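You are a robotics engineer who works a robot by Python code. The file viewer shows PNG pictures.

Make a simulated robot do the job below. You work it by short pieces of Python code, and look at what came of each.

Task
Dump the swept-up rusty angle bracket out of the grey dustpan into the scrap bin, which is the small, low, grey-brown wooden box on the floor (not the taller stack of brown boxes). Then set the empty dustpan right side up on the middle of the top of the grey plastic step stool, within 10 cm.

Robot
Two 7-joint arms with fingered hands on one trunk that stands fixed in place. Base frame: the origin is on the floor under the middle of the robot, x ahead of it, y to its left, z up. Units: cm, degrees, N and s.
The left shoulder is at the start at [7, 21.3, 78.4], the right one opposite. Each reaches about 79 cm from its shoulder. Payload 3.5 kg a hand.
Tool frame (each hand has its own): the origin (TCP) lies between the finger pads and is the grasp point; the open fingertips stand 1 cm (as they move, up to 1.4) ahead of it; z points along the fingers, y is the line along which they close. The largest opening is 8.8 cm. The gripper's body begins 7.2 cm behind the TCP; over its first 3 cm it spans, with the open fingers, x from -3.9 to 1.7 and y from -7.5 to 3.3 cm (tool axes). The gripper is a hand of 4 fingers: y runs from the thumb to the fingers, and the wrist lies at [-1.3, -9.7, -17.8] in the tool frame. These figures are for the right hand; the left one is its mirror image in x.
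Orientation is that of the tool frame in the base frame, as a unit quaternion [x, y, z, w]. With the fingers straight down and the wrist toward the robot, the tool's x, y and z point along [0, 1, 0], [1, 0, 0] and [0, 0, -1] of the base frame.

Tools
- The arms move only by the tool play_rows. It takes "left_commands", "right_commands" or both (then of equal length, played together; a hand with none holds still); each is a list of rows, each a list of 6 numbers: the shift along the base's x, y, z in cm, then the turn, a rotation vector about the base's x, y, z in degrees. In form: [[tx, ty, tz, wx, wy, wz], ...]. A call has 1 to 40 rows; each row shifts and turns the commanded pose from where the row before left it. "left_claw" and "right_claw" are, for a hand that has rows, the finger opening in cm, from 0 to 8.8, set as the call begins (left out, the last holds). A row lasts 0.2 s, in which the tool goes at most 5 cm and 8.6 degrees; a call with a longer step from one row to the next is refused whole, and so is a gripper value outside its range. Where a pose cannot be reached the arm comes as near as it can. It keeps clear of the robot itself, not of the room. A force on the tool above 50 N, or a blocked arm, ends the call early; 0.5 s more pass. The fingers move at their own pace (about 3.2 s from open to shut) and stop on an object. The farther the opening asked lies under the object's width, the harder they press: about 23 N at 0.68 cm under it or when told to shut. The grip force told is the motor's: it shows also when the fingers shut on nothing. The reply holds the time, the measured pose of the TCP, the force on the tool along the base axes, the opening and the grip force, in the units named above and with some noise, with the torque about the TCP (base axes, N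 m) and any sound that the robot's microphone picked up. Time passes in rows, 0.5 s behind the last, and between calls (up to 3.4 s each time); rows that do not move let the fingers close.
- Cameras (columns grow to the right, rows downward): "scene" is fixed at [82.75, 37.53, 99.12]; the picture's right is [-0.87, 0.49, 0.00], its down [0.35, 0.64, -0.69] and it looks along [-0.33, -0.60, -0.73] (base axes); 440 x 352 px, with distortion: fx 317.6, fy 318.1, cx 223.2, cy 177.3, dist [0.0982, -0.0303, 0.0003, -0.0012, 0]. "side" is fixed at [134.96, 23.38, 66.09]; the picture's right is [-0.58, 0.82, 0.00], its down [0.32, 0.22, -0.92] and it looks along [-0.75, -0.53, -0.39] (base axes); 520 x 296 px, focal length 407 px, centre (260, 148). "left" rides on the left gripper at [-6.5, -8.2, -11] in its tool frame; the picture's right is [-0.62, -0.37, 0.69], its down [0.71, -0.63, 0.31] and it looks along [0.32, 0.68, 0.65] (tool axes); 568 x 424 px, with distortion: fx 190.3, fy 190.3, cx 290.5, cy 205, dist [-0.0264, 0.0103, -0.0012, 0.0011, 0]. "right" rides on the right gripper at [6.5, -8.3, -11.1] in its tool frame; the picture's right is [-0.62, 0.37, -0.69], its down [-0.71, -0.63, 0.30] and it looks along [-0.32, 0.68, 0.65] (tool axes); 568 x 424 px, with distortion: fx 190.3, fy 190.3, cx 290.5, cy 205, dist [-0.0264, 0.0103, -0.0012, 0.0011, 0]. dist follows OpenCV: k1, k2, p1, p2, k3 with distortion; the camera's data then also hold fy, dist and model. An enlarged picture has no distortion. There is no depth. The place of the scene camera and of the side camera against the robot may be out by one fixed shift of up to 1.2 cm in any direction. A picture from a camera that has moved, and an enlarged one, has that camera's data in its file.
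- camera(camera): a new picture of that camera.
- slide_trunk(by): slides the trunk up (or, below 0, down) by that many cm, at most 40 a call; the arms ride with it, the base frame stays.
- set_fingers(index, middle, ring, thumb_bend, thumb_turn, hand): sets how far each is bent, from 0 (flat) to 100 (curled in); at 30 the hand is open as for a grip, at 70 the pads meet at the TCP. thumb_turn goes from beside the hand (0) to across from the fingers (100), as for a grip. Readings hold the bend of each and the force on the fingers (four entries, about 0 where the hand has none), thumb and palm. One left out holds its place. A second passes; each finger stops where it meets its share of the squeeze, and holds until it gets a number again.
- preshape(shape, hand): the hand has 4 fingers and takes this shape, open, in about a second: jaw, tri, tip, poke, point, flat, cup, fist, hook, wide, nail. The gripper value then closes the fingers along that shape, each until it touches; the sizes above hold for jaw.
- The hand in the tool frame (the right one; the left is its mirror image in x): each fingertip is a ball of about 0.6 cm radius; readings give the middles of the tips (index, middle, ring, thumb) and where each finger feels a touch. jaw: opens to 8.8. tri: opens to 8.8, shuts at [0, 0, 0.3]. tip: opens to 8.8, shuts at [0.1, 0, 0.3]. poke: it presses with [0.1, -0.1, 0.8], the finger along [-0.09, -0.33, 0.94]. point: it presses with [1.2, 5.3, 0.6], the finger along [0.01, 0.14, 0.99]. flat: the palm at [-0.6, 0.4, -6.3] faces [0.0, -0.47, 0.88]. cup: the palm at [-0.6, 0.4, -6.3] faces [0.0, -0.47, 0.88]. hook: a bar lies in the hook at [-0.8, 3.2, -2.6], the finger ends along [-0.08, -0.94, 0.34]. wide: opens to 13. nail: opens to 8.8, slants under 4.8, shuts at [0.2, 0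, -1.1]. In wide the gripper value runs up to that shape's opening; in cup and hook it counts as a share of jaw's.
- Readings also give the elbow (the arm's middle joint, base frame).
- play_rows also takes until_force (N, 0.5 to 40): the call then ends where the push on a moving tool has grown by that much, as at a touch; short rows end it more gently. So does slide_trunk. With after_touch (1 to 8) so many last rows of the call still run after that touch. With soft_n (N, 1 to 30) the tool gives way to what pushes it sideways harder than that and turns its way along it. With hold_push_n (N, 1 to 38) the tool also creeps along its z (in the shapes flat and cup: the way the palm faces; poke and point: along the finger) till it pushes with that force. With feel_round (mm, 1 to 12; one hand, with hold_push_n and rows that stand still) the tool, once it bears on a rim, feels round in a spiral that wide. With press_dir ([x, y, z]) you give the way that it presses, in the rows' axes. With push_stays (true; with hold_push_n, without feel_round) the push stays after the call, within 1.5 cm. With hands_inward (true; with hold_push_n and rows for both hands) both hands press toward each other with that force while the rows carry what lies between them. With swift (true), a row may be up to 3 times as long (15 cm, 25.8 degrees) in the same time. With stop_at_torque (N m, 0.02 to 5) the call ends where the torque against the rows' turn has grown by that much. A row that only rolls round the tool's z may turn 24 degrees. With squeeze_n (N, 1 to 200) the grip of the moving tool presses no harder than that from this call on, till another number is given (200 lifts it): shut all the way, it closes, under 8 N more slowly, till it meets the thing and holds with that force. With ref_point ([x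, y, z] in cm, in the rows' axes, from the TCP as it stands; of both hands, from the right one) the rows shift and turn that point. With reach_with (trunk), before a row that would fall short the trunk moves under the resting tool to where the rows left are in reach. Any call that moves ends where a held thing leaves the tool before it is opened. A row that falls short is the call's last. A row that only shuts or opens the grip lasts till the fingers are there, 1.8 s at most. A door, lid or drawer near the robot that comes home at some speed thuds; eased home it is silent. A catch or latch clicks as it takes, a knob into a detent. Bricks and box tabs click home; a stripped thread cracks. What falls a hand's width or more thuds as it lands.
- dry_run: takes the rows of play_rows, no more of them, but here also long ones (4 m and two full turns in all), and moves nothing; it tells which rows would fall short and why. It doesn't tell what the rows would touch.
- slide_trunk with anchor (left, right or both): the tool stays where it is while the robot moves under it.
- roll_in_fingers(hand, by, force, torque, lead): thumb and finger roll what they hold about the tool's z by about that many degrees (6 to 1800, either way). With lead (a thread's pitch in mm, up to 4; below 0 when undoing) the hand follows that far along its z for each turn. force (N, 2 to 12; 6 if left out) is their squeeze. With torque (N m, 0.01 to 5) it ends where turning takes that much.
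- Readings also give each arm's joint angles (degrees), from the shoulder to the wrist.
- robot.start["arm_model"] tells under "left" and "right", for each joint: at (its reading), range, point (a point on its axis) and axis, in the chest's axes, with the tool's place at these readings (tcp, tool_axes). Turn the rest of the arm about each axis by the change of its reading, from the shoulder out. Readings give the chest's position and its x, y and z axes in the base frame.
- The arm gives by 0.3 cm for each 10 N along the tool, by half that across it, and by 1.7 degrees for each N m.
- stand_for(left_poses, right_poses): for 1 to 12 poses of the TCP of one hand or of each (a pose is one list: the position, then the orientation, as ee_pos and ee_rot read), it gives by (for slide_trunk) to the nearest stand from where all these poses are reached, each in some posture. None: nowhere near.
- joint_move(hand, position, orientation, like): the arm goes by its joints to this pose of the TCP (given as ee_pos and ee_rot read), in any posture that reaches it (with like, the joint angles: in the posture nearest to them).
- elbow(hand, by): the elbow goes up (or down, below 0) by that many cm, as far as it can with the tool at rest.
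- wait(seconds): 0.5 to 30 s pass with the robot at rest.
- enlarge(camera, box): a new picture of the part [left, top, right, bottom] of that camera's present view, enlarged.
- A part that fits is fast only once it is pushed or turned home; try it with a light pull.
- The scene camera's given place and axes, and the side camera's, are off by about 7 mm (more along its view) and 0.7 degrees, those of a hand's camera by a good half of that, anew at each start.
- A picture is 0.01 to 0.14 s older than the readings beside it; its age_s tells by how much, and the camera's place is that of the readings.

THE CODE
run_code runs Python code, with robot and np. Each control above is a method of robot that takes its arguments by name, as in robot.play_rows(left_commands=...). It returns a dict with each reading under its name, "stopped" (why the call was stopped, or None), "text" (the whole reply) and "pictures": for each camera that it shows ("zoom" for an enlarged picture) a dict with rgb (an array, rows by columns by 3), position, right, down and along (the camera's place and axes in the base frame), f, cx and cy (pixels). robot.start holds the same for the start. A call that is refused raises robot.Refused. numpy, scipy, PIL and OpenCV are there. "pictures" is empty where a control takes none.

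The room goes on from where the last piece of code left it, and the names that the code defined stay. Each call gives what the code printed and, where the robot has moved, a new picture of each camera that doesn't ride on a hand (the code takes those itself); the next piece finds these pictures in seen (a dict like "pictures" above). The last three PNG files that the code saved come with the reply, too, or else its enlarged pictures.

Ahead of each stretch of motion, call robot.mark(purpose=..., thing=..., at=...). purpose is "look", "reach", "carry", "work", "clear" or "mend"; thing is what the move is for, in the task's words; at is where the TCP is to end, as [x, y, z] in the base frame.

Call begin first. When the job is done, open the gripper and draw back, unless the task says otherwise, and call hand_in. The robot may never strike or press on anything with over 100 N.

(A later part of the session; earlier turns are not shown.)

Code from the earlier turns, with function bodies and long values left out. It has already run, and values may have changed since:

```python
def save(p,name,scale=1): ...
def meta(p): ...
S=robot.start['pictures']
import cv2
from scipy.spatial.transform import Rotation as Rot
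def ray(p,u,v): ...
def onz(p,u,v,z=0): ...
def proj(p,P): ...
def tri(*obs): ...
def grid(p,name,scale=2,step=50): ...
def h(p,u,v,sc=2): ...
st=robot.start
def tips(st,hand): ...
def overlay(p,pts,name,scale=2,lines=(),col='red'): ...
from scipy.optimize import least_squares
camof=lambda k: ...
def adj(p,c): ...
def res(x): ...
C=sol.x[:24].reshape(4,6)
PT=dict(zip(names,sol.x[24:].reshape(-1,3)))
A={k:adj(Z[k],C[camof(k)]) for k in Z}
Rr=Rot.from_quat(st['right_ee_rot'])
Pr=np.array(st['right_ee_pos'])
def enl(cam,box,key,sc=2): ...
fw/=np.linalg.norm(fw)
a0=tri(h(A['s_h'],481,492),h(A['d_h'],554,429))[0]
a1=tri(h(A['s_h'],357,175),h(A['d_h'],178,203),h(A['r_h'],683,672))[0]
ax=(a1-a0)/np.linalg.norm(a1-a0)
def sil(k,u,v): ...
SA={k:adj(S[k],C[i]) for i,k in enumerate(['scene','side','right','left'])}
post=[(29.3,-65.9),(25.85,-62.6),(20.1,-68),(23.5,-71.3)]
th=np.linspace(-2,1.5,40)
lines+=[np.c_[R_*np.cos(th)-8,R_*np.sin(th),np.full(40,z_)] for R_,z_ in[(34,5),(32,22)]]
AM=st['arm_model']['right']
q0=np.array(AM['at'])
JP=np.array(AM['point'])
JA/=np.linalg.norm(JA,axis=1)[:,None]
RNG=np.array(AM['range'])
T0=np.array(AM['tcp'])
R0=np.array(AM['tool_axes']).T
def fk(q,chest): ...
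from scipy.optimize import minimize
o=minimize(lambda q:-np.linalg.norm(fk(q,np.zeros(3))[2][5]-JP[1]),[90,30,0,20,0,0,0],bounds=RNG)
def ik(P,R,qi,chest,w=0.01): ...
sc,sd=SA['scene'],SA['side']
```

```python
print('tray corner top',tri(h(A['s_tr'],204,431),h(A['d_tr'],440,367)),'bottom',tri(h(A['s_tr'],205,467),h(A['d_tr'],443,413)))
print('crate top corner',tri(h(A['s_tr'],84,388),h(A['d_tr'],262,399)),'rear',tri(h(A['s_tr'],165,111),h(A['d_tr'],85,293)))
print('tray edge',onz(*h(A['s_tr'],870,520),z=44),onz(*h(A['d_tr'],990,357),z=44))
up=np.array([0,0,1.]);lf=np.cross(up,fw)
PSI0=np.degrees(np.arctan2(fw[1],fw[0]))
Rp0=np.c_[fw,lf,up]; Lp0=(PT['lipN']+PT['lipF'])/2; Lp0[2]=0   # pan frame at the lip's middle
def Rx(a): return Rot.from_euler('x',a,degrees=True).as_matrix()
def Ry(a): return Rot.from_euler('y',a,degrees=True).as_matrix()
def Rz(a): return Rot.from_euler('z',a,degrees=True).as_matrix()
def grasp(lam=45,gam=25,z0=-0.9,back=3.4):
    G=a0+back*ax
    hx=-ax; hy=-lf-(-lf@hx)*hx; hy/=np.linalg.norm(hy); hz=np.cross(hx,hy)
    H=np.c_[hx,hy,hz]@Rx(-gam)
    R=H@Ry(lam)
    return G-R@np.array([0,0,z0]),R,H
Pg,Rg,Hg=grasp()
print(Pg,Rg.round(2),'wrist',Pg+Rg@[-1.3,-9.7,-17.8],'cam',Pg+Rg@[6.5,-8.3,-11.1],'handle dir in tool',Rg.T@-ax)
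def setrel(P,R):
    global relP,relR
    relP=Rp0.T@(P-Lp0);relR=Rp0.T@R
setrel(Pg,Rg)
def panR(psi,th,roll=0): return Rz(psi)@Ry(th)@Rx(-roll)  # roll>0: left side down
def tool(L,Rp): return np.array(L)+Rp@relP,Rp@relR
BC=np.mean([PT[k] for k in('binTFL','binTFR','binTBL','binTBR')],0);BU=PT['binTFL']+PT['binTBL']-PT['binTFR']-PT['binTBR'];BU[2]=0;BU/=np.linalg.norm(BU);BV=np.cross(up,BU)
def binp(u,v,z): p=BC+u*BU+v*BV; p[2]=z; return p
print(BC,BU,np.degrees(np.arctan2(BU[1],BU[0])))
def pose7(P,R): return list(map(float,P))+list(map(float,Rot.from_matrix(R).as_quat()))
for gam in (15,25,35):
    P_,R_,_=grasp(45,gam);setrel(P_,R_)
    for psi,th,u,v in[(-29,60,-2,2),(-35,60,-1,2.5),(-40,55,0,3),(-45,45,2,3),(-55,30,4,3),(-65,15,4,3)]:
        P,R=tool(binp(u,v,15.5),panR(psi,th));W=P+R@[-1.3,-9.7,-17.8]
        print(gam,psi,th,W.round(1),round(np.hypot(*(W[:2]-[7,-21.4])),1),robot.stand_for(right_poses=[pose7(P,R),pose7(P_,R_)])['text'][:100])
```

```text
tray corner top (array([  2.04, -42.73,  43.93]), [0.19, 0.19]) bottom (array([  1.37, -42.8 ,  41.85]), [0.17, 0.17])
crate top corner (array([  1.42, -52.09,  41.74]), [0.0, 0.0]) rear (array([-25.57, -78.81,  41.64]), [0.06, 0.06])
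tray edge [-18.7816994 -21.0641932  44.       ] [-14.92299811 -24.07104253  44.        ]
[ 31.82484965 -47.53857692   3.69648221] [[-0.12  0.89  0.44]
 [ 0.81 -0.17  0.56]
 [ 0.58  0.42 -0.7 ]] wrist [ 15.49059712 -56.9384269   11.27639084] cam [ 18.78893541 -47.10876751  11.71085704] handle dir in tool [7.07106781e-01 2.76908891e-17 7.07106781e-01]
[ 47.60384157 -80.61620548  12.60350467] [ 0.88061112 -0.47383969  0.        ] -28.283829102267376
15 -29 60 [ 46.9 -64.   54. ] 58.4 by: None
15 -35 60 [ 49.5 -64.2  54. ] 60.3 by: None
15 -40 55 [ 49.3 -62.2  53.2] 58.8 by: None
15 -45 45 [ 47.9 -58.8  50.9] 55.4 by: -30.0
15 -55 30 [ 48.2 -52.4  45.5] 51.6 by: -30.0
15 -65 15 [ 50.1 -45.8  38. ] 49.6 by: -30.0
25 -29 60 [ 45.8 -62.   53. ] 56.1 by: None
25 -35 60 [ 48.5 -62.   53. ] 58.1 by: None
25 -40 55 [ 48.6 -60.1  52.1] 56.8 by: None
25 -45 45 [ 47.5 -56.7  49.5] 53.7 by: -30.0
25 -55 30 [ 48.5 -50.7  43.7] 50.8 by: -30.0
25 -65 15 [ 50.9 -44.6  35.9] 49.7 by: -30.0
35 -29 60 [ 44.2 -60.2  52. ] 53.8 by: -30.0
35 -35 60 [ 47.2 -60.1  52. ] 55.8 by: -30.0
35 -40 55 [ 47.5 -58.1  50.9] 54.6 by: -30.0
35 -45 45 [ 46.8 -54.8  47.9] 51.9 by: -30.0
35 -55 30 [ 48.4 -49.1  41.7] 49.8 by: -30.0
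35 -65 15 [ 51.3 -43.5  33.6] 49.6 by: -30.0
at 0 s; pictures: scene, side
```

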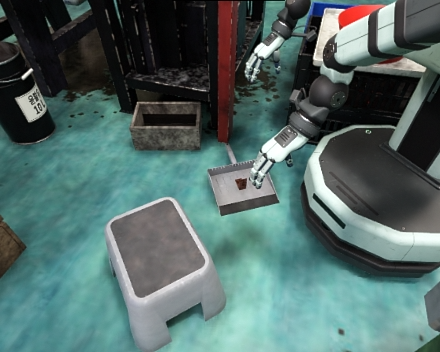

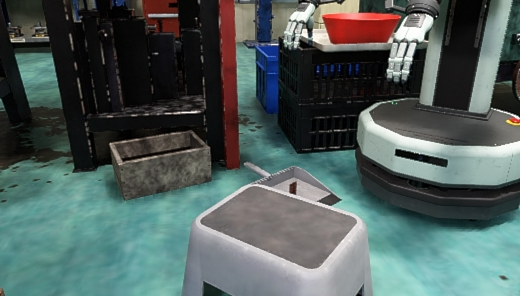

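```python
from scipy.spatial.transform import Slerp
CH0=np.array(st['chest position'])
def interp(Pa,Ra,Pb,Rb,n):
    sl=Slerp([0,1],Rot.from_matrix([Ra,Rb]));return [(Pa+(Pb-Pa)*t,sl(t).as_matrix()) for t in np.linspace(0,1,n+1)[1:]]
def segd(a,b,p):
    t=np.clip((p-a)@(b-a)/((b-a)@(b-a)),0,1);return np.linalg.norm(a+t*(b-a)-p)
def armclr(J):
    segs=[(J[1],J[3]),(J[3],J[4]),(J[4],J[5]),(J[5],J[6])]
    tr=min(segd(a,b,np.array(p)) for a,b in segs for p in[(2,-42.7,43),(-3,-37,43),(-8,-32,43)]+[(1.4,-52,z) for z in range(0,43,3)])
    po=min(segd(a[:2],b[:2],np.array(p)) for a,b in segs for p in post+[(23,-65.3)])
    return round(tr,1),round(po,1)
for gam in (25,35):
  for dz in(-27,):
    ch=CH0+[0,0,dz];print('gam',gam,'dz',dz)
    P_,R_,H_=grasp(45,gam);setrel(P_,R_)
    keys=[('start',Pr+[0,0,dz],Rr.as_matrix()),('pre',P_-7*H_[:,2],R_),('grasp',P_,R_),('lift',P_+[4,3,22],R_),('y20',np.array([40,-45,28.]),panR(20,-3)@relR),('y-30',np.array([43,-48,28.]),panR(-30,-3)@relR),
      ('over',*tool(binp(4,3,17),panR(-70,0)))]+[(str(th),*tool(binp(u,v,15.5),panR(psi,th))) for psi,th,u,v in[(-65,15,4,3),(-55,30,4,3),(-45,45,2,3),(-35,55,-1,3),(-29,60,-2,2)]]
    q=q0.copy()
    for (n0,Pa,Ra),(n1,Pb,Rb) in zip(keys,keys[1:]):
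        for P,R in interp(Pa,Ra,Pb,Rb,6): q,e=ik(P,R,q,ch)
        J=fk(q,ch)[2];print(n1,q.round(0),round(e,2),'elbow',J[3].round(0),'j5',J[4].round(0),armclr(J))
```

```text
gam 25 dz -27
pre [136. 110. -26.  75. -49. -38. -67.] 0.02 elbow [  1. -49.  42.] j5 [  6. -54.  20.] (np.float64(0.7), np.float64(12.1))
grasp [159. 124. -32.  53. -34. -51. -74.] 0.01 elbow [  3. -45.  34.] j5 [ 10. -53.  15.] (np.float64(5.7), np.float64(9.4))
lift [137.  68. -53. 100. -80.  -9. -49.] 0.01 elbow [ 14. -50.  57.] j5 [ 13. -55.  35.] (np.float64(11.8), np.float64(10.4))
y20 [152.  95. -33. 134. -84.  53. -99.] 0.06 elbow [  7. -51.  47.] j5 [ 16. -37.  32.] (np.float64(7.1), np.float64(21.6))
y-30 [ 170.  147.   -5.  115.  -84.   47. -140.] 11.72 elbow [  6. -37.  27.] j5 [ 27. -32.  28.] (np.float64(12.6), np.float64(20.8))
over [170. 121.  -2. 103.   4. 115. -23.] 14.18 elbow [  7. -47.  36.] j5 [ 29. -44.  32.] (np.float64(6.5), np.float64(17.6))
15 [170. 119.   3. 103.  -8. 115. -51.] 11.91 elbow [  7. -47.  37.] j5 [ 30. -46.  36.] (np.float64(6.0), np.float64(15.9))
30 [170. 114.   9. 101. -22. 115. -86.] 9.93 elbow [  8. -49.  40.] j5 [ 30. -49.  40.] (np.float64(5.6), np.float64(13.0))
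45 [ 170.  110.   14.   96.  -33.  115. -119.] 10.34 elbow [  8. -49.  42.] j5 [ 30. -52.  43.] (np.float64(6.0), np.float64(10.1))
55 [ 170.  107.   16.   94.  -40.  115. -142.] 10.23 elbow [  8. -50.  43.] j5 [ 30. -53.  45.] (np.float64(6.5), np.float64(8.3))
60 [ 170.  108.   19.   92.  -38.  111. -150.] 10.83 elbow [  8. -50.  43.] j5 [ 30. -54.  46.] (np.float64(6.3), np.float64(7.1))
gam 35 dz -27
pre [142. 120. -26.  66. -55. -48. -70.] 0.03 elbow [ -1. -46.  37.] j5 [  5. -52.  17.] (np.float64(2.4), np.float64(13.4))
grasp [165. 133. -28.  40. -39. -64. -76.] 0.01 elbow [  4. -42.  31.] j5 [ 10. -52.  11.] (np.float64(7.2), np.float64(9.8))
lift [135.  76. -47.  96. -84. -12. -56.] 0.02 elbow [ 12. -51.  54.] j5 [ 12. -55.  32.] (np.float64(10.4), np.float64(10.7))
y20 [ 149.  112.  -25.  131.  -83.   40. -119.] 0.03 elbow [  3. -48.  40.] j5 [ 16. -34.  29.] (np.float64(2.0), np.float64(23.6))
y-30 [ 170.  147.   -7.  113.  -84.   38. -146.] 12.04 elbow [  6. -37.  27.] j5 [ 27. -32.  26.] (np.float64(12.6), np.float64(21.0))
over [ 170.  147.    2.   92.  -84.   49. -127.] 23.27 elbow [  6. -38.  27.] j5 [ 27. -39.  21.] (np.float64(12.5), np.float64(12.2))
15 [170. 116.   1. 103.  -1. 115. -50.] 12.41 elbow [  8. -48.  38.] j5 [ 30. -46.  36.] (np.float64(5.7), np.float64(15.9))
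30 [170. 110.   6. 101. -16. 115. -85.] 9.17 elbow [  8. -49.  41.] j5 [ 30. -48.  40.] (np.float64(5.8), np.float64(14.0))
45 [ 170.  108.   12.   97.  -27.  111. -118.] 8.77 elbow [  8. -50.  42.] j5 [ 31. -51.  43.] (np.float64(6.2), np.float64(11.1))
55 [ 170.  109.   17.   95.  -29.  107. -138.] 8.45 elbow [  8. -50.  42.] j5 [ 30. -53.  45.] (np.float64(6.1), np.float64(9.1))
60 [ 170.  111.   22.   93.  -24.  102. -144.] 8.96 elbow [  8. -49.  42.] j5 [ 30. -54.  45.] (np.float64(5.8), np.float64(7.6))
at 0 s; pictures: none, as the robot has not moved
```

```python
def rodr(a,t):
    K=np.array([[0,-a[2],a[1]],[a[2],0,-a[0]],[-a[1],a[0],0]]);return np.eye(3)+np.sin(t)*K+(1-np.cos(t))*K@K
def fkj(q,chest):
    R=np.eye(3);t=np.zeros(3);pts=np.zeros((7,3));axs=np.zeros((7,3))
    for i in range(7):
        pts[i]=R@JP[i]+t;axs[i]=R@JA[i]
        Ri=rodr(JA[i],np.radians(q[i]-q0[i]));t=t+R@(JP[i]-Ri@JP[i]);R=R@Ri
    p=R@T0+t
    J=np.r_[np.cross(axs,p-pts).T*np.pi/180,axs.T*0.5]
    return p+chest,R@R0,pts+chest,J
def rv(M): return np.degrees(cv2.Rodrigues(M)[0][:,0])
def ik(P,R,qi,chest,it=40):
    q=np.clip(qi,RNG[:,0],RNG[:,1]).astype(float)
    for _ in range(it):
        p,Rm,_,J=fkj(q,chest);e=np.r_[P-p,0.5*rv(R@Rm.T)]
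        if np.linalg.norm(e)<0.02:break
        Jm=J.copy()
        for k in range(4):
            dq=Jm.T@np.linalg.solve(Jm@Jm.T+2e-3*np.eye(6),e)
            bad=((q<=RNG[:,0]+1e-6)&(dq<0))|((q>=RNG[:,1]-1e-6)&(dq>0))
            if not bad.any():break
            Jm[:,bad]=0
        dq*=min(1,20/np.abs(dq).max());q=np.clip(q+dq,RNG[:,0],RNG[:,1])
    return q,np.linalg.norm(e)
rng=np.random.default_rng(0)
def allik(P,R,ch,n=80):
    out=[]
    for _ in range(n):
        q,e=ik(P,R,rng.uniform(RNG[:,0],RNG[:,1]),ch,60)
        if e<0.1 and all(np.abs(q-o).max()>22 for o in out): out.append(q)
    return sorted(out,key=lambda q:q[6])
def show(P,R,ch,n=80):
    for q in allik(P,R,ch,n):
        J=fkj(q,ch)[2];print('   ',q.round(0),'el',J[3].round(0),'j5',J[4].round(0),[float(x) for x in armclr(J)])
ch=CH0+[0,0,-29]
P_,R_,H_=grasp(45,25);setrel(P_,R_)
for n,P,R in [('grasp',P_,R_),('lift',P_+[4,3,22],R_),('y0',np.array([45,-48,28.]),panR(0,-3)@relR),('over',*tool(binp(4,3,17),panR(-70,0)))]+[(str(th),*tool(binp(u,v,15.5),panR(psi,th))) for psi,th,u,v in[(-55,30,4,3),(-45,45,2,3),(-35,55,-1,3)]]:
    print(n);show(P,R,ch)
```

```text
grasp
    [ 170.  140.   42.   34.   79.  -26. -164.] el [  5. -42.  28.] j5 [ 11. -60.  16.] [6.9, 9.4]
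    [ -13.   40. -143.   40.   74.  -31. -158.] el [  4. -42.  28.] j5 [ 11. -60.  17.] [6.5, 9.4]
    [ 147.  129.    4.   64.    9.  -50. -105.] el [ -1. -45.  33.] j5 [ 11. -55.  17.] [4.4, 9.4]
    [153. 120. -27.  61. -33. -47. -75.] el [  2. -46.  34.] j5 [ 10. -54.  15.] [4.6, 9.4]
    [-25.  61. 147.  59. -39. -46. -70.] el [  3. -46.  34.] j5 [ 10. -54.  14.] [4.8, 9.4]
    [164. 118. -51.  54. -54. -42. -59.] el [  4. -46.  34.] j5 [  9. -54.  13.] [5.5, 9.4]
    [ -9.  62. 115.  48. -63. -38. -50.] el [  6. -46.  33.] j5 [  9. -55.  13.] [6.0, 9.4]
    [  5.  55.  80.  27. -84. -20. -28.] el [  8. -44.  30.] j5 [  8. -57.  12.] [6.9, 9.4]
    [ 16.  50. -11.   2. -84.  62.   3.] el [  9. -44.  31.] j5 [ 15. -61.  17.] [10.1, 8.5]
    [ 40.  20. -47.  64.   7. 115.  86.] el [ 23. -34.  28.] j5 [ 18. -51.  14.] [14.9, 9.4]
    [ 24.  32. -17.  26.  84. 114. 153.] el [ 14. -38.  26.] j5 [ 15. -51.   8.] [13.8, 9.3]
lift
    [ -18.   32. -113.  102.   83.   -8. -106.] el [  1. -39.  27.] j5 [ 13. -56.  36.] [7.3, 10.4]
    [ 158.  146.   65.  104.   77.  -11. -104.] el [ -1. -40.  28.] j5 [ 13. -55.  36.] [6.5, 10.4]
    [136. 138.  58. 107.  50. -21. -95.] el [ -6. -43.  34.] j5 [ 13. -54.  37.] [4.1, 10.4]
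    [ -54.   47. -124.  109.   37.  -24.  -91.] el [ -7. -45.  37.] j5 [ 13. -54.  37.] [1.7, 10.4]
    [100. 123.  56. 110.   6. -27. -79.] el [ -7. -47.  46.] j5 [ 13. -53.  37.] [2.2, 10.4]
    [ 62. 113.  68. 109. -27. -26. -66.] el [ -1. -50.  53.] j5 [ 13. -53.  36.] [4.9, 10.4]
    [ 38. 110.  81. 108. -42. -23. -61.] el [  2. -50.  55.] j5 [ 13. -54.  36.] [6.9, 10.4]
    [  1. 110. 102. 106. -60. -18. -54.] el [  7. -50.  57.] j5 [ 13. -54.  35.] [9.4, 10.4]
    [170.  70. -71. 105. -65. -16. -53.] el [  9. -50.  57.] j5 [ 13. -54.  35.] [10.1, 10.4]
    [144.  65. -59. 103. -80.  -9. -48.] el [ 14. -49.  57.] j5 [ 13. -55.  35.] [11.8, 10.4]
    [-41. 116. 123. 102. -83.  -8. -47.] el [ 15. -49.  57.] j5 [ 13. -55.  35.] [11.9, 10.4]
y0
code14:24: RuntimeWarning: divide by zero encountered in scalar divide
  dq*=min(1,20/np.abs(dq).max());q=np.clip(q+dq,RNG[:,0],RNG[:,1])
    [122.  62.  -3. 125. -63.  94. -49.] el [ 20. -47.  55.] j5 [ 26. -39.  35.] [16.9, 16.2]
    [114.  85.  34. 127.   3.  91. -19.] el [ 12. -51.  49.] j5 [ 27. -39.  38.] [10.4, 18.0]
    [ -66.   95. -146.  127.    3.   91.  -19.] el [ 12. -51.  49.] j5 [ 27. -39.  38.] [10.4, 18.1]
    [ 79.  87.  73. 127.  12.  91. -15.] el [ 11. -51.  48.] j5 [ 28. -39.  39.] [9.6, 18.3]
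    [ 50.  87. 104. 127.  17.  92. -13.] el [ 11. -51.  47.] j5 [ 28. -39.  39.] [9.2, 18.4]
    [ 18.  85. 139. 126.  25.  92.  -9.] el [ 10. -51.  46.] j5 [ 28. -39.  39.] [8.5, 18.5]
    [113.   5. -11. 124.  70.  46. 129.] el [ 35. -24.  58.] j5 [ 33. -27.  36.] [19.5, 25.6]
    [100. -21. -36. 126.  43.  40. 140.] el [ 35. -13.  52.] j5 [ 32. -27.  36.] [19.5, 25.6]
over
    [  74.   -2.  -82.   51.  -45.  -62. -172.] el [ 35. -23.  41.] j5 [ 51. -38.  35.] [19.5, 29.1]
    [  73.    8.  -88.   29.  -73.  -64. -145.] el [ 35. -28.  41.] j5 [ 53. -40.  35.] [19.5, 29.1]
    [  72.   25.  -55.    2.  -77.  -98. -137.] el [ 31. -36.  40.] j5 [ 51. -44.  35.] [19.5, 26.8]
    [ 56.  24. 100.   8. -78. 115. -97.] el [ 31. -31.  34.] j5 [ 48. -39.  23.] [19.5, 29.1]
    [ 66.  29. 144.   8.  78. 115.  43.] el [ 32. -34.  41.] j5 [ 50. -45.  34.] [19.5, 27.5]
    [ 58.  16. -63.   3.  77. -96.  84.] el [ 30. -32.  34.] j5 [ 49. -37.  23.] [19.5, 29.1]
    [ 72.   8. -34.  28.  74. -64.  91.] el [ 34. -27.  38.] j5 [ 51. -34.  26.] [19.5, 29.1]
    [ 81.   0. -43.  53.  41. -62. 122.] el [ 36. -23.  43.] j5 [ 49. -34.  29.] [19.5, 29.1]
    [ 81.  -4. -56.  59.  13. -64. 144.] el [ 36. -22.  43.] j5 [ 49. -35.  31.] [19.5, 29.1]
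    [ 78.  -5. -67.  59. -12. -64. 162.] el [ 36. -21.  43.] j5 [ 49. -36.  33.] [19.5, 29.1]
30
    [107.  31.   6.  45.  84. -18.  41.] el [ 32. -36.  54.] j5 [ 51. -44.  46.] [19.5, 20.1]
    [110.  22. -18.  58.  65. -35.  57.] el [ 33. -33.  56.] j5 [ 49. -44.  44.] [19.5, 20.1]
    [108.  12. -39.  67.  37. -45.  78.] el [ 35. -29.  56.] j5 [ 47. -44.  45.] [19.5, 20.1]
    [104.   6. -54.  71.  11. -49.  96.] el [ 36. -27.  55.] j5 [ 46. -44.  46.] [19.5, 20.1]
    [ 95.   3. -77.  69. -27. -47. 121.] el [ 36. -26.  52.] j5 [ 46. -45.  48.] [19.5, 20.1]
    [  84.    7. -102.   58.  -64.  -36.  148.] el [ 36. -28.  47.] j5 [ 48. -47.  50.] [19.5, 20.1]
45
    [  58.   62.  138.   57.  -31.  115. -127.] el [ 21. -46.  43.] j5 [ 42. -54.  45.] [15.2, 13.7]
    [ 85.  53. 146.  21.  78. 104. -35.] el [ 26. -44.  50.] j5 [ 42. -59.  53.] [18.9, 13.6]
    [ 99.  44. 106.   2.  78.  74. -33.] el [ 30. -40.  54.] j5 [ 44. -57.  56.] [19.5, 16.8]
    [ 86.  34. -30.   2.  77. -68.   5.] el [ 30. -39.  45.] j5 [ 49. -51.  46.] [19.5, 16.8]
    [103.  32. -12.  27.  76. -40.  11.] el [ 32. -37.  52.] j5 [ 50. -50.  49.] [19.5, 16.8]
    [111.  26. -30.  47.  55. -47.  34.] el [ 32. -36.  57.] j5 [ 48. -49.  49.] [19.5, 16.8]
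    [110.  16. -56.  60.  10. -53.  69.] el [ 34. -32.  57.] j5 [ 45. -50.  51.] [19.5, 16.8]
    [105.  15. -71.  59. -16. -53.  88.] el [ 34. -31.  56.] j5 [ 44. -51.  53.] [19.5, 16.8]
    [ 97.  19. -93.  47. -56. -46. 120.] el [ 34. -34.  53.] j5 [ 45. -53.  55.] [19.5, 16.8]
    [  96.   29. -105.   23.  -78.  -40.  144.] el [ 31. -38.  53.] j5 [ 47. -54.  56.] [19.5, 16.8]
55
    [  70.   57.  129.   39.  -55.  107. -167.] el [ 24. -45.  45.] j5 [ 44. -56.  46.] [17.2, 14.5]
    [  60.   62.  147.   53.  -21.  109. -138.] el [ 21. -47.  44.] j5 [ 41. -57.  48.] [15.2, 12.1]
    [ 87.  57. 142.  26.  67.  99. -64.] el [ 25. -45.  51.] j5 [ 40. -61.  56.] [18.1, 11.1]
    [101.  35. -21.  20.  69. -50.  -4.] el [ 31. -39.  52.] j5 [ 48. -53.  51.] [19.5, 14.9]
    [114.  25. -46.  51.  31. -51.  34.] el [ 31. -36.  58.] j5 [ 45. -53.  52.] [19.5, 14.9]
    [111.  21. -62.  55.   1. -53.  57.] el [ 32. -34.  58.] j5 [ 43. -53.  54.] [19.5, 14.9]
    [103.  23. -85.  46. -43. -50.  92.] el [ 32. -36.  55.] j5 [ 43. -55.  57.] [19.5, 14.9]
    [102.  34. -96.  21. -69. -49. 119.] el [ 29. -40.  55.] j5 [ 44. -57.  58.] [19.5, 14.9]
at 0 s; pictures: none, as the robot has not moved
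```

```python
import warnings;warnings.filterwarnings('ignore')
def prism(poly,z0,z1):
    poly=np.array(poly,float)
    a=poly[1]-poly[0];b=poly[2]-poly[1]
    if a[0]*b[1]-a[1]*b[0]<0: poly=poly[::-1]
    return poly,z0,z1
def pdist(X,pr):
    poly,z0,z1=pr;X=np.atleast_2d(X);a=poly;e=np.roll(poly,-1,0)-poly
    w=X[:,None,:2]-a[None];t=np.clip((w*e).sum(2)/(e*e).sum(1),0,1)
    dd=np.linalg.norm(w-t[...,None]*e,axis=2).min(1);ins=((e[:,0]*w[...,1]-e[:,1]*w[...,0])>0).all(1);dd=np.where(ins,-dd,dd)
    dz=np.maximum(z0-X[:,2],X[:,2]-z1)
    return np.where((dd>0)&(dz>0),np.hypot(dd,dz),np.maximum(dd,dz))
e1=np.array([.707,-.707]);e2=np.array([-.707,-.707]);c_=np.array([27.4,-77.4])
OBS={'post':prism(post,-1,200),'leg':prism([c_,c_-8*e1,c_-8*e1+8*e2,c_+8*e2],-1,200),
'shelf':prism([c_,c_+42*e1,c_+42*e1+40*e2,c_+40*e2],-1,20.2),
'rackin':prism([c_+4*e2,c_+42*e1+4*e2,c_+42*e1+40*e2,c_+40*e2],-1,200),
'bin':prism([PT[k][:2] for k in('binTFL','binTFR','binTBR','binTBL')],-1,12.7),
'crate':prism([(1.4,-52.1),(-25.6,-78.8),(-60,-44),(-33,-17.5)],-1,41.8),
'tray':prism([(2.5,-42.7),(-27,-72),(-58,-41),(-28,-11.5)],41.7,44),
'stoolT':prism([(64.7,-29.2),(88,-29.2),(88,1.8),(64.7,1.8)],-1,22.1),
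'stoolB':prism([(62,-32),(90.6,-32),(90.6,4.6),(62,4.6)],-1,12)}
def line(a,b,n): return np.linspace(np.array(a,float),np.array(b,float),n)
PANP=np.vstack([line([0,-12.1,0],[0,12.1,0],13),line([-21.5,-12.1,0],[-21.5,12.1,0],13),line([-21.5,-12.1,4.6],[-21.5,12.1,4.6],13)]+[x for s_ in(-12.1,12.1) for x in(line([0,s_,0],[-21.5,s_,0],12),line([-1,s_,.5],[-16,s_,4.6],8),line([-16,s_,4.6],[-21.5,s_,4.6],3))]+[line([-22,0,4],[-32.9,0,5],7)])
PANR=np.r_[np.zeros(len(PANP)-7),np.full(7,1.15)]
HANDP=np.array([[-3,3,-6.7],[1,3,-6.7],[-2.6,4,-3.3],[.6,3,-3.3],[-2.3,3.5,0],[.5,3.5,.3],[0,-3.5,.3],[0,-3,-5],[-1.2,-1,-8.5],[-1.3,-4.5,-11],[-1.3,-6.4,-13.4],[6.8,-9,-11.8]]);HANDR=np.array([1,1,.9,.9,.7,.7,.7,1.4,2.8,3.8,4,2.6])
LEFTP=np.array([[55,-1,47.5],[43,-1.8,47.5],[51,-1,54],[45,-.5,58],[39.2,-.5,65.3],[40,-8.6,59],[37.2,-1.2,72.6],[36,8,80]]);LEFTR=np.array([2.5,1.5,3.5,4,4.3,2.6,5,5.5])
def clear(P,R,J=None,pan=None,dz=0):
    X=[P+HANDP@R.T];r=[HANDR];lab=['hand']*len(HANDR)
    if J is not None:
        for a,b,rr,nm in[(J[1],J[3],6,'upper'),(J[3],J[4],5.2,'fore'),(J[4],J[5],4.3,'wrist')]:
            X.append(line(a,b,9));r.append(np.full(9,rr));lab+=[nm]*9
    if pan is not None:
        X.append(pan[0]+PANP@pan[1].T);r.append(PANR);lab+=['pan']*len(PANR)
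    X=np.vstack(X);r=np.concatenate(r);out={}
    for k,pr in OBS.items():
        dd=pdist(X,pr)-r;i=dd.argmin();out[k]=(round(float(dd[i]),1),lab[i])
    dd=(np.linalg.norm(X[:,None]-(LEFTP+[0,0,dz])[None],axis=2)-LEFTR).min(1)-r;i=dd.argmin();out['left']=(round(float(dd[i]),1),lab[i])
    return out
def worst(o,n=3): return ' '.join(f'{k}:{v[0]}({v[1]})' for k,v in sorted(o.items(),key=lambda kv:kv[1][0])[:n])
for dz in(-24,-26,-28):
  ch=CH0+[0,0,dz]
  for gam in(15,22,30):
    P_,R_,H_=grasp(45,gam);setrel(P_,R_)
    for nm,P in(('grasp',P_),('pre',P_-5*H_[:,2]),('lift5',P_+[3,1,5]),('lift',P_+[12,0,15])):
        q,e=ik(P,R_,np.array([45,22,-45,50,0,100,85.]),ch);J=fkj(q,ch)[2]
        print(dz,gam,nm,q.round(0),round(e,2),J[3].round(0),worst(clear(P,R_,J,dz=dz),2))
print(robot.dry_run(right_commands=[[4,-11,-15,0,0,0]]).keys())
```

```text
-24 15 grasp [ 34.  20. -54.  54.   0. 103.  87.] 0.01 [ 21. -34.  31.] post:4.8(hand) leg:11.3(wrist)
-24 15 pre [ 39.  15. -57.  72.   0. 114.  89.] 0.01 [ 23. -31.  32.] post:5.9(hand) crate:10.5(wrist)
-24 15 lift5 [ 42.  13. -60.  70.  -1. 109.  91.] 0.0 [ 25. -31.  33.] post:4.6(hand) bin:11.0(hand)
-24 15 lift [ 53.   9. -76.  79.  -4. 109. 104.] 0.0 [ 30. -29.  37.] post:2.0(wrist) leg:12.0(wrist)
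-24 22 grasp [ 32.  23. -47.  48.   2. 104.  82.] 0.01 [ 19. -35.  31.] post:5.1(hand) crate:10.6(fore)
-24 22 pre [ 38.  18. -51.  67.  -0. 115.  82.] 0.52 [ 23. -33.  32.] post:6.5(hand) crate:9.3(wrist)
-24 22 lift5 [ 43.  16. -54.  67.   1. 111.  86.] 0.0 [ 25. -32.  33.] post:4.8(hand) bin:11.2(hand)
-24 22 lift [ 56.  11. -69.  77.  -2. 111.  98.] 0.02 [ 30. -29.  38.] post:1.7(wrist) leg:11.7(wrist)
-24 30 grasp [ 29.  26. -40.  39.   4. 104.  77.] 0.01 [ 17. -36.  31.] post:5.3(hand) crate:9.5(fore)
-24 30 pre [ 35.  22. -45.  57.  -0. 115.  75.] 1.4 [ 21. -35.  32.] post:7.2(hand) crate:8.4(wrist)
-24 30 lift5 [ 42.  19. -47.  62.   4. 113.  80.] 0.0 [ 24. -33.  33.] post:5.0(hand) bin:11.4(hand)
-24 30 lift [ 58.  13. -62.  75.   1. 113.  91.] 0.0 [ 30. -31.  38.] post:1.5(wrist) leg:11.5(wrist)
-26 15 grasp [ 36.  18. -55.  61.  -0. 107.  88.] 0.01 [ 22. -33.  30.] post:4.8(hand) leg:11.3(wrist)
-26 15 pre [ 41.  14. -59.  75.  -0. 115.  91.] 0.94 [ 24. -31.  30.] post:5.9(hand) crate:11.0(wrist)
-26 15 lift5 [ 44.  12. -62.  75.  -1. 112.  93.] 0.01 [ 26. -30.  31.] post:4.6(hand) bin:11.0(hand)
-26 15 lift [ 54.   8. -78.  82.  -4. 112. 106.] 0.0 [ 30. -28.  35.] post:2.0(wrist) leg:12.0(wrist)
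-26 22 grasp [ 36.  21. -49.  56.   2. 108.  83.] 0.01 [ 21. -34.  30.] post:5.1(hand) crate:10.9(wrist)
-26 22 pre [ 40.  17. -53.  69.  -0. 115.  84.] 1.96 [ 23. -32.  31.] post:6.5(hand) crate:10.2(wrist)
-26 22 lift5 [ 45.  15. -55.  72.   1. 114.  87.] 0.0 [ 26. -31.  32.] post:4.8(hand) bin:11.2(hand)
-26 22 lift [ 57.  10. -71.  81.  -2. 113. 100.] 0.0 [ 31. -29.  36.] post:1.7(wrist) leg:11.7(wrist)
-26 30 grasp [ 34.  24. -42.  49.   4. 110.  78.] 0.01 [ 20. -35.  30.] post:5.3(hand) crate:10.1(fore)
-26 30 pre [ 37.  22. -46.  59.  -0. 115.  77.] 2.9 [ 21. -35.  30.] post:7.2(hand) crate:9.4(wrist)
-26 30 lift5 [ 44.  18. -50.  66.  -0. 115.  79.] 0.57 [ 25. -33.  32.] post:5.0(hand) bin:11.4(hand)
-26 30 lift [ 60.  12. -64.  79.   0. 115.  93.] 0.01 [ 31. -30.  37.] post:1.5(wrist) leg:11.5(wrist)
-28 15 grasp [ 39.  16. -57.  67.  -0. 111.  89.] 0.01 [ 23. -32.  28.] post:4.8(hand) leg:11.3(wrist)
-28 15 pre [ 43.  13. -60.  78.  -0. 115.  93.] 2.29 [ 25. -31.  29.] post:5.9(hand) leg:11.7(wrist)
-28 15 lift5 [ 46.  11. -63.  80.  -0. 115.  95.] 0.09 [ 27. -30.  30.] post:4.6(hand) bin:11.0(hand)
-28 15 lift [ 55.   7. -80.  85.  -4. 114. 108.] 0.0 [ 31. -28.  34.] post:2.0(wrist) leg:12.0(wrist)
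-28 22 grasp [ 39.  19. -51.  63.   2. 112.  84.] 0.01 [ 23. -33.  28.] post:5.1(hand) crate:10.9(wrist)
-28 22 pre [ 42.  17. -55.  72.  -0. 115.  86.] 3.35 [ 24. -32.  29.] post:6.5(hand) crate:11.0(wrist)
-28 22 lift5 [ 47.  14. -58.  76.  -0. 115.  88.] 0.92 [ 26. -31.  30.] post:4.8(hand) bin:11.2(hand)
-28 22 lift [ 59.   9. -73.  84.  -1. 115. 103.] 0.06 [ 31. -29.  35.] post:1.7(wrist) leg:11.7(wrist)
-28 30 grasp [ 37.  22. -44.  58.   4. 114.  79.] 0.01 [ 22. -35.  28.] post:5.3(hand) crate:10.1(wrist)
-28 30 pre [ 39.  22. -48.  61.  -0. 115.  79.] 4.37 [ 22. -35.  29.] post:6.8(wrist) crate:10.3(wrist)
-28 30 lift5 [ 46.  18. -52.  69.  -0. 115.  81.] 1.9 [ 26. -32.  30.] post:4.8(wrist) leg:11.3(wrist)
-28 30 lift [ 61.  11. -66.  81.  -0. 115.  95.] 0.9 [ 31. -30.  36.] post:1.7(wrist) leg:11.7(wrist)
dict_keys(['stopped', 'text', 'every row is in reach', 'right fingertips at the last pose, as now bent (base frame)', 'pictures'])
at 0 s; pictures: scene, side
```

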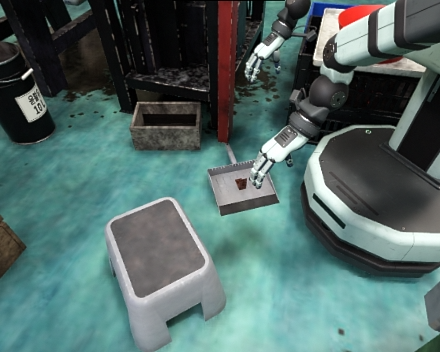

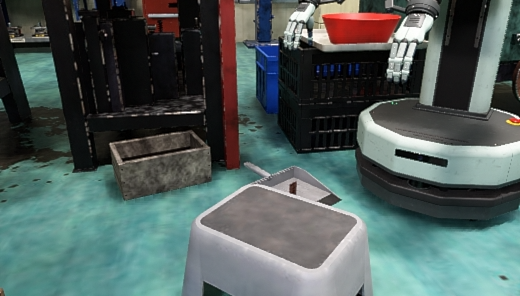

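```python
def ikopt(P,R,qi,ch,n=25,step=3):
    # IK plus drift away from joint limits along the self-motion
    q,e=ik(P,R,qi,ch)
    mid=RNG.mean(1);half=(RNG[:,1]-RNG[:,0])/2
    cost=lambda q:(np.abs((q-mid)/half)**6).sum()
    for _ in range(n):
        J=fkj(q,ch)[3];nv=np.linalg.svd(J)[2][-1];best=None
        for s_ in(step,-step):
            q2,e2_=ik(P,R,q+s_*nv,ch)
            if e2_<max(e,0.05) and cost(q2)<cost(q)-1e-5:best=(q2,e2_)
        if best is None:break
        q,e=best
    return q,e
def pourinfo(x,dz):
    psi,th,ro,u,v,z=x;Rp=panR(psi,th,ro);L=binp(u,v,z);P,R=tool(L,Rp)
    n=Rp[:,2];tilt=np.degrees(np.arccos(n[2]));g=-Rp[2];a=np.arctan2(g[1],g[0])
    dh=np.r_[n[:2],0]/max(1e-6,np.linalg.norm(n[:2]))
    X=[L+Rp[:,1]*s_+3*dh for s_ in(0,11*np.tan(a))]
    uv=np.array([[(p-BC)@BU,(p-BC)@BV] for p in X])
    W=P+R@[-1.3,-9.7,-17.8];reach=np.linalg.norm(W-(CH0+[0,0,dz]+JP[1]))
    return dict(P=P,R=R,L=L,Rp=Rp,tilt=tilt,a=np.degrees(a),uv=uv,reach=reach)
def rawclr(I,k):
    X=np.vstack([I['P']+HANDP@I['R'].T,I['L']+PANP@I['Rp'].T]);return (pdist(X,OBS[k])-np.r_[HANDR,PANR]).min()
for gam in(15,22):
  dz=-24;ch=CH0+[0,0,dz]
  P_,R_,H_=grasp(45,gam);setrel(P_,R_)
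  for T in(25,40,50,58,65):
    def cons(x):
        I=pourinfo(x,dz)
        return np.r_[I['tilt']-T,15-abs(I['a']),2.8-np.abs(I['uv'][:,1]),7-np.abs(I['uv'][:,0]),rawclr(I,'post')-3.5,rawclr(I,'leg')-3.5,rawclr(I,'shelf')-3,rawclr(I,'rackin')-3,rawclr(I,'bin')-2.5,19-x[5]]
    o=minimize(lambda x:pourinfo(x,dz)['reach']+0.3*x[5],[-45,T,3,2,2,16.5],constraints={'type':'ineq','fun':cons},method='SLSQP')
    I=pourinfo(o.x,dz);q,e=ikopt(I['P'],I['R'],np.array([105,15,-60,55,0,-50,75.]),ch)
    print(gam,T,o.x.round(1),'reach',I['reach'].round(1),'a',I['a'].round(0),I['uv'].round(1).tolist(),q.round(0),round(e,2))
```

```text
15 25 [-49.1  25.    0.    1.5   3.9  15.2] reach 46.2 a 0.0 [[4.3, 2.8], [4.3, 2.8]] [114.  19. -26.  86.  39. -23.  90.] 0.01
15 40 [-45.8  40.   -0.   -0.6   3.7  15.2] reach 50.2 a -0.0 [[2.3, 2.8], [2.3, 2.8]] [116.  21. -36.  72.  32. -41.  69.] 0.01
15 50 [ 8.963000e+02  2.085852e+05  1.070000e+01  9.200000e+00  2.300000e+00
 -1.990000e+01] reach 97.5 a -15.0 [[7.0, 0.3], [5.5, 2.8]] [  8.  63. 133.  26.   1. -76. 103.] 34.56
15 58 [-45.   58.   -0.   -1.5   3.7  15.2] reach 60.3 a -0.0 [[1.4, 2.8], [1.4, 2.8]] [ 93.  39. -49.  11.   0. -89.  72.] 0.92
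15 65 [-45.   65.   -0.   -1.5   3.7  15.2] reach 65.0 a -0.0 [[1.4, 2.8], [1.4, 2.8]] [100.  35. -55.  22.   0. -86.  66.] 5.32
22 25 [-72.6  24.1  -6.9  -1.6   5.4  16.5] reach 51.4 a -15.0 [[-0.1, 2.8], [-2.3, 0.8]] [103.  10. -27.  64.  45. -60. 100.] 0.01
22 40 [-46.2  40.   -0.   -1.    3.7  15.2] reach 49.0 a -0.0 [[1.8, 2.8], [1.8, 2.8]] [115.  18. -36.  76.  34. -35.  67.] 0.0
22 50 [-41.   50.    0.    0.    3.5  15.2] reach 54.5 a 0.0 [[2.9, 2.8], [2.9, 2.8]] [107.  24. -42.  54.  29. -52.  51.] 0.0
22 58 [-45.   58.   -0.   -1.5   3.7  15.2] reach 59.0 a -0.0 [[1.4, 2.8], [1.4, 2.8]] [ 96.  34. -54.  21.  -1. -81.  69.] 0.02
22 65 [-45.   65.    0.   -1.5   3.7  15.2] reach 63.6 a 0.0 [[1.4, 2.8], [1.4, 2.8]] [ 98.  33. -56.  23.   0. -82.  62.] 4.05
at 0 s; pictures: none, as the robot has not moved
```

```python
from scipy.optimize import differential_evolution
import time
t0=time.time()
for gam in(18,):
  dz=-24;ch=CH0+[0,0,dz]
  P_,R_,H_=grasp(45,gam);setrel(P_,R_)
  for T in(15,30,45,55,63):
    def obj(x):
        I=pourinfo(x,dz)
        c=np.r_[(I['tilt']-T)*.5,(18-abs(I['a']))*.5,2.8-np.abs(I['uv'][:,1]),7-np.abs(I['uv'][:,0]),rawclr(I,'post')-3.5,rawclr(I,'leg')-3.5,rawclr(I,'shelf')-3,rawclr(I,'rackin')-3,rawclr(I,'bin')-2.5]
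        return I['reach']+0.3*x[5]+10*np.maximum(0,-c).sum()
    o=differential_evolution(obj,[(-85,0),(T-15,T+5),(-10,35),(-8,8),(-3,6),(15,20)],seed=1,maxiter=70,popsize=10,polish=False,tol=1e-3)
    I=pourinfo(o.x,dz);q,e=ikopt(I['P'],I['R'],np.array([105,15,-60,55,0,-50,75.]),ch)
    print(gam,T,o.x.round(1),'reach',I['reach'].round(1),'a',I['a'].round(0),I['uv'].round(1).tolist(),q.round(0),round(e,2),round(time.time()-t0))
```

```text
18 15 [-47.   14.3  -4.6   3.    4.6  18.4] reach 43.0 a -17.0 [[5.4, 2.8], [4.2, -0.4]] [116.  20. -22.  95.  43.  -7. 102.] 0.0 2
18 30 [-49.5  30.1  -0.2   0.7   3.8  15.4] reach 47.3 a -0.0 [[3.5, 2.7], [3.4, 2.7]] [115.  17. -30.  82.  37. -29.  83.] 0.01 4
18 45 [-36.4  45.   -0.1   0.9   3.2  17.2] reach 52.2 a -0.0 [[3.9, 2.8], [3.9, 2.8]] [115.  23. -44.  66.  24. -41.  56.] 0.0 6
18 55 [-13.6  60.   34.1   0.1  -2.   18.7] reach 49.7 a 18.0 [[1.9, 0.4], [-0.5, 2.8]] [112.  22. -65.  77.  -2.   4.  26.] 0.0 9
18 63 [-8.4 66.4 34.9 -2.5 -1.4 18. ] reach 49.5 a 14.0 [[-0.8, 1.1], [-3.0, 2.7]] [113.  21. -67.  78.  -7.   6.  18.] 0.0 11
at 0 s; pictures: none, as the robot has not moved
```

```python
from scipy.interpolate import PchipInterpolator
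GAM=17;dz=-24;ch=CH0+[0,0,dz]
Pg,Rg,Hg=grasp(45,GAM);setrel(Pg,Rg)
POUR=np.array([[-68,0,0,2,3.8,20],[-62,15,0,2.5,3.5,17],[-53,30,0,2.5,3,16],[-40,45,0,2,2.3,16],[-28,55,6,0,1,16.5],[-20,63,12,-2,.3,17]],float)
def panfromtool(P,R):
    Rp=R@relR.T;return P-Rp@relP,Rp
def spline(keys,n):
    # keys: [x,y,z (TCP),psi,th,roll]
    keys=np.array(keys,float);dk=np.diff(keys,axis=0)
    s_=np.r_[0,np.cumsum(np.hypot(np.linalg.norm(dk[:,:3],axis=1),0.45*np.linalg.norm(dk[:,3:],axis=1)))]
    f=PchipInterpolator(s_/s_[-1],keys);return [f(t) for t in np.linspace(0,1,n+1)[1:]]
def k2p(k): return k[:3],panR(*k[3:])@relR
def pk(x): return np.r_[tool(binp(*x[3:]),panR(*x[:3]))[0],x[:3]]
def check(poses,q,ch,dz,pan=True,every=1,nopt=4):
    for i,(P,R) in enumerate(poses):
        q,e=ikopt(P,R,q,ch,n=nopt);J=fkj(q,ch)[2]
        if i%every==0 or i==len(poses)-1: print(i,P.round(0),q.round(0),round(e,1),'el',J[3].round(0),worst(clear(P,R,J,panfromtool(P,R) if pan else None,dz)))
    return q
qg,e=ikopt(Pg,Rg,np.array([34,20,-54,54,0,103,87.]),ch);print(qg.round(1))
carry=[np.r_[Pg,PSI0,0,0],np.r_[Pg+[1.5,.5,5],PSI0-3,-3,0],[38,-46,16,55,-4,0],[43,-47,28,15,-4,0],[44,-50,29,-30,-4,0],pk(POUR[0])]
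q=check([k2p(k) for k in spline(carry,20)],qg,ch,dz)
print('pour');q=check([k2p(k) for k in spline([pk(x) for x in POUR],12)],q,ch,dz)
for x in POUR[1:]: I=pourinfo(x,dz);print(I['tilt'].round(),I['reach'].round(1),I['uv'].round(1).tolist())
STC=np.array([76.35,-13.7,22.0])
for psi in(50,60,70,80):
    Rp=panR(psi,0);P,R=tool(STC+12.5*Rp[:,0],Rp);print('stool',psi);check([(P,R)],np.array([80,10,-60,60,0,60,120.]),ch,dz,nopt=20)
```

```text
[ 30.5  29.4 -60.2  35.6 -52.8  97.7  40.1]
0 [ 33. -47.   7.] [ 33.  22. -73.  50. -60. 111.  43.] 0.0 el [ 20. -35.  32.] post:3.6(fore) bin:11.2(hand) stoolB:11.5(pan)
1 [ 34. -47.  10.] [ 39.  13. -70.  71. -38. 114.  66.] 0.0 el [ 24. -31.  32.] post:5.5(hand) stoolB:9.0(pan) bin:11.1(hand)
2 [ 36. -46.  13.] [ 45.   9. -67.  82. -33. 113.  74.] 0.0 el [ 27. -28.  34.] stoolB:5.4(pan) post:6.8(hand) stoolT:8.1(pan)
3 [ 37. -46.  15.] [ 53.   5. -63.  92. -27. 110.  80.] 0.0 el [ 29. -26.  36.] stoolB:2.1(pan) stoolT:5.2(pan) post:8.4(hand)
4 [ 39. -46.  17.] [ 61.   2. -59. 101. -20. 106.  86.] 0.0 el [ 32. -25.  39.] stoolB:3.6(pan) stoolT:5.3(pan) post:9.9(hand)
5 [ 40. -46.  20.] [ 70.   1. -55. 109. -12. 102.  92.] 0.0 el [ 34. -24.  43.] stoolT:5.5(pan) stoolB:6.2(pan) left:9.7(upper)
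6 [ 41. -46.  23.] [ 79.  -1. -50. 116.  -4.  97.  96.] 0.0 el [ 36. -23.  47.] stoolT:5.3(pan) stoolB:8.8(pan) left:11.1(upper)
7 [ 42. -46.  25.] [ 90.  -0. -44. 121.   5.  90.  99.] 0.0 el [ 36. -23.  52.] stoolT:4.7(pan) stoolB:11.2(pan) left:11.4(upper)
8 [ 43. -47.  27.] [101.   3. -37. 125.   5.  82.  91.] 0.0 el [ 36. -25.  58.] stoolT:4.4(pan) stoolB:13.0(pan) post:13.8(pan)
9 [ 43. -47.  28.] [117.  22. -19. 126.  27.  76.  82.] 0.0 el [ 32. -33.  65.] stoolT:4.3(pan) stoolB:13.9(pan) post:14.7(pan)
10 [ 43. -47.  28.] [125.  64.  13. 125.  54.  79.  56.] 0.0 el [ 20. -48.  60.] stoolT:5.1(pan) post:10.2(upper) tray:13.0(upper)
11 [ 44. -48.  29.] [ 91.  86.  51. 125.  -1.  88. -13.] 0.0 el [ 11. -51.  53.] tray:6.1(upper) stoolT:8.1(pan) crate:9.0(upper)
12 [ 44. -48.  29.] [ 75.  80.  62. 122. -30.  98. -35.] 0.0 el [ 14. -50.  51.] tray:6.8(upper) crate:10.0(upper) post:11.2(upper)
13 [ 44. -49.  29.] [ 65.  75.  75. 117. -36. 107. -39.] 0.0 el [ 16. -49.  50.] tray:7.1(upper) post:10.7(upper) crate:10.7(upper)
14 [ 44. -50.  29.] [ 57.  71.  87. 112. -35. 115. -40.] 0.0 el [ 17. -48.  48.] tray:7.3(upper) post:10.6(upper) crate:11.2(upper)
15 [ 44. -51.  29.] [ 21.  63. 141. 107.   0. 115. -25.] 1.2 el [ 15. -47.  41.] tray:4.4(upper) crate:8.1(upper) post:10.3(pan)
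16 [ 44. -52.  28.] [ 22.  60. 143.  99.   0. 115. -25.] 2.8 el [ 15. -46.  40.] tray:5.1(upper) post:8.7(pan) crate:9.2(upper)
17 [ 43. -53.  27.] [ 25.  56. 144.  90.   0. 115. -24.] 3.8 el [ 17. -45.  39.] tray:6.3(upper) post:7.0(pan) bin:10.8(pan)
18 [ 43. -55.  25.] [ 29.  51. 143.  78.   0. 115. -22.] 4.2 el [ 19. -43.  38.] post:5.4(pan) tray:8.0(upper) bin:9.2(pan)
19 [ 42. -56.  24.] [ 35.  46. 142.  63.  -0. 115. -21.] 3.8 el [ 21. -41.  38.] post:3.6(pan) shelf:5.1(pan) bin:7.3(pan)
pour
0 [ 41. -57.  25.] [ 32.  49. 147.  69.  -6. 115. -36.] 3.7 el [ 20. -43.  39.] post:2.7(pan) shelf:4.8(pan) bin:5.7(pan)
1 [ 41. -59.  26.] [ 32.  52. 147.  70. -17. 115. -54.] 3.5 el [ 19. -44.  40.] post:1.8(pan) bin:4.5(pan) shelf:4.6(pan)
2 [ 40. -61.  28.] [ 33.  55. 147.  69. -25. 115. -70.] 3.2 el [ 19. -45.  41.] post:2.1(pan) bin:3.8(pan) shelf:4.3(pan)
3 [ 40. -62.  30.] [ 36.  57. 147.  67. -32. 115. -86.] 2.8 el [ 19. -45.  42.] post:3.4(pan) bin:3.5(pan) shelf:3.9(pan)
4 [ 40. -64.  31.] [  39.   58.  147.   64.  -37.  115. -100.] 2.1 el [ 20. -46.  43.] bin:3.3(pan) shelf:3.6(pan) post:5.0(pan)
5 [ 40. -66.  33.] [  42.   59.  147.   62.  -40.  115. -112.] 1.0 el [ 20. -46.  44.] bin:3.2(pan) shelf:3.4(pan) leg:4.5(pan)
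6 [ 39. -69.  34.] [  49.   60.  141.   55.  -49.  114. -130.] 0.0 el [ 21. -46.  46.] shelf:3.0(pan) bin:3.2(pan) leg:3.5(pan)
7 [ 39. -70.  35.] [  55.   57.  142.   46.  -51.  108. -143.] 0.0 el [ 23. -45.  46.] shelf:2.4(pan) bin:3.3(pan) leg:4.0(pan)
8 [ 39. -72.  37.] [  57.   56.  146.   42.  -47.  102. -151.] 0.0 el [ 23. -45.  47.] shelf:1.7(pan) bin:3.3(pan) rackin:3.8(pan)
9 [ 39. -74.  38.] [  62.   54.  147.   35.  -54.   93. -168.] 0.2 el [ 25. -44.  48.] shelf:1.2(pan) rackin:2.5(pan) bin:3.3(pan)
10 [ 39. -75.  39.] [  63.   54.  147.   35.  -48.   90. -172.] 0.9 el [ 24. -45.  48.] shelf:1.2(pan) rackin:1.8(pan) bin:3.3(pan)
11 [ 39. -76.  40.] [  65.   55.  147.   34.  -38.   86. -172.] 1.6 el [ 25. -45.  49.] shelf:1.6(pan) rackin:1.8(pan) bin:3.3(pan)
15.0 49.2 [[5.0, 1.8], [5.0, 1.8]]
30.0 50.2 [[5.2, 1.7], [5.2, 1.7]]
45.0 54.3 [[4.9, 1.7], [4.9, 1.7]]
55.0 55.5 [[3.0, 1.4], [2.9, 2.2]]
64.0 55.6 [[0.8, 1.4], [0.4, 2.5]]
stool 50
0 [ 69. -23.  26.] [107.   3.  -1.  81.   1.  40.  44.] 0.0 el [ 36. -23.  60.] stoolT:-0.1(pan) stoolB:10.0(pan) left:10.0(pan)
stool 60
0 [ 71. -24.  26.] [101.  -4. -25.  71. -20.  38.  51.] 0.0 el [ 36. -20.  57.] stoolT:-0.1(pan) stoolB:10.0(pan) left:10.1(upper)
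stool 70
0 [ 73. -24.  26.] [ 87.  -8. -54.  55. -30.  43.  71.] 0.0 el [ 36. -20.  52.] stoolT:-0.1(pan) left:7.6(upper) stoolB:10.0(pan)
stool 80
0 [ 75. -25.  26.] [ 77.   4. -71.  24. -28.  43.  89.] 0.0 el [ 35. -26.  47.] stoolT:-0.1(pan) left:8.7(pan) stoolB:10.0(pan)
at 0 s; pictures: none, as the robot has not moved
```

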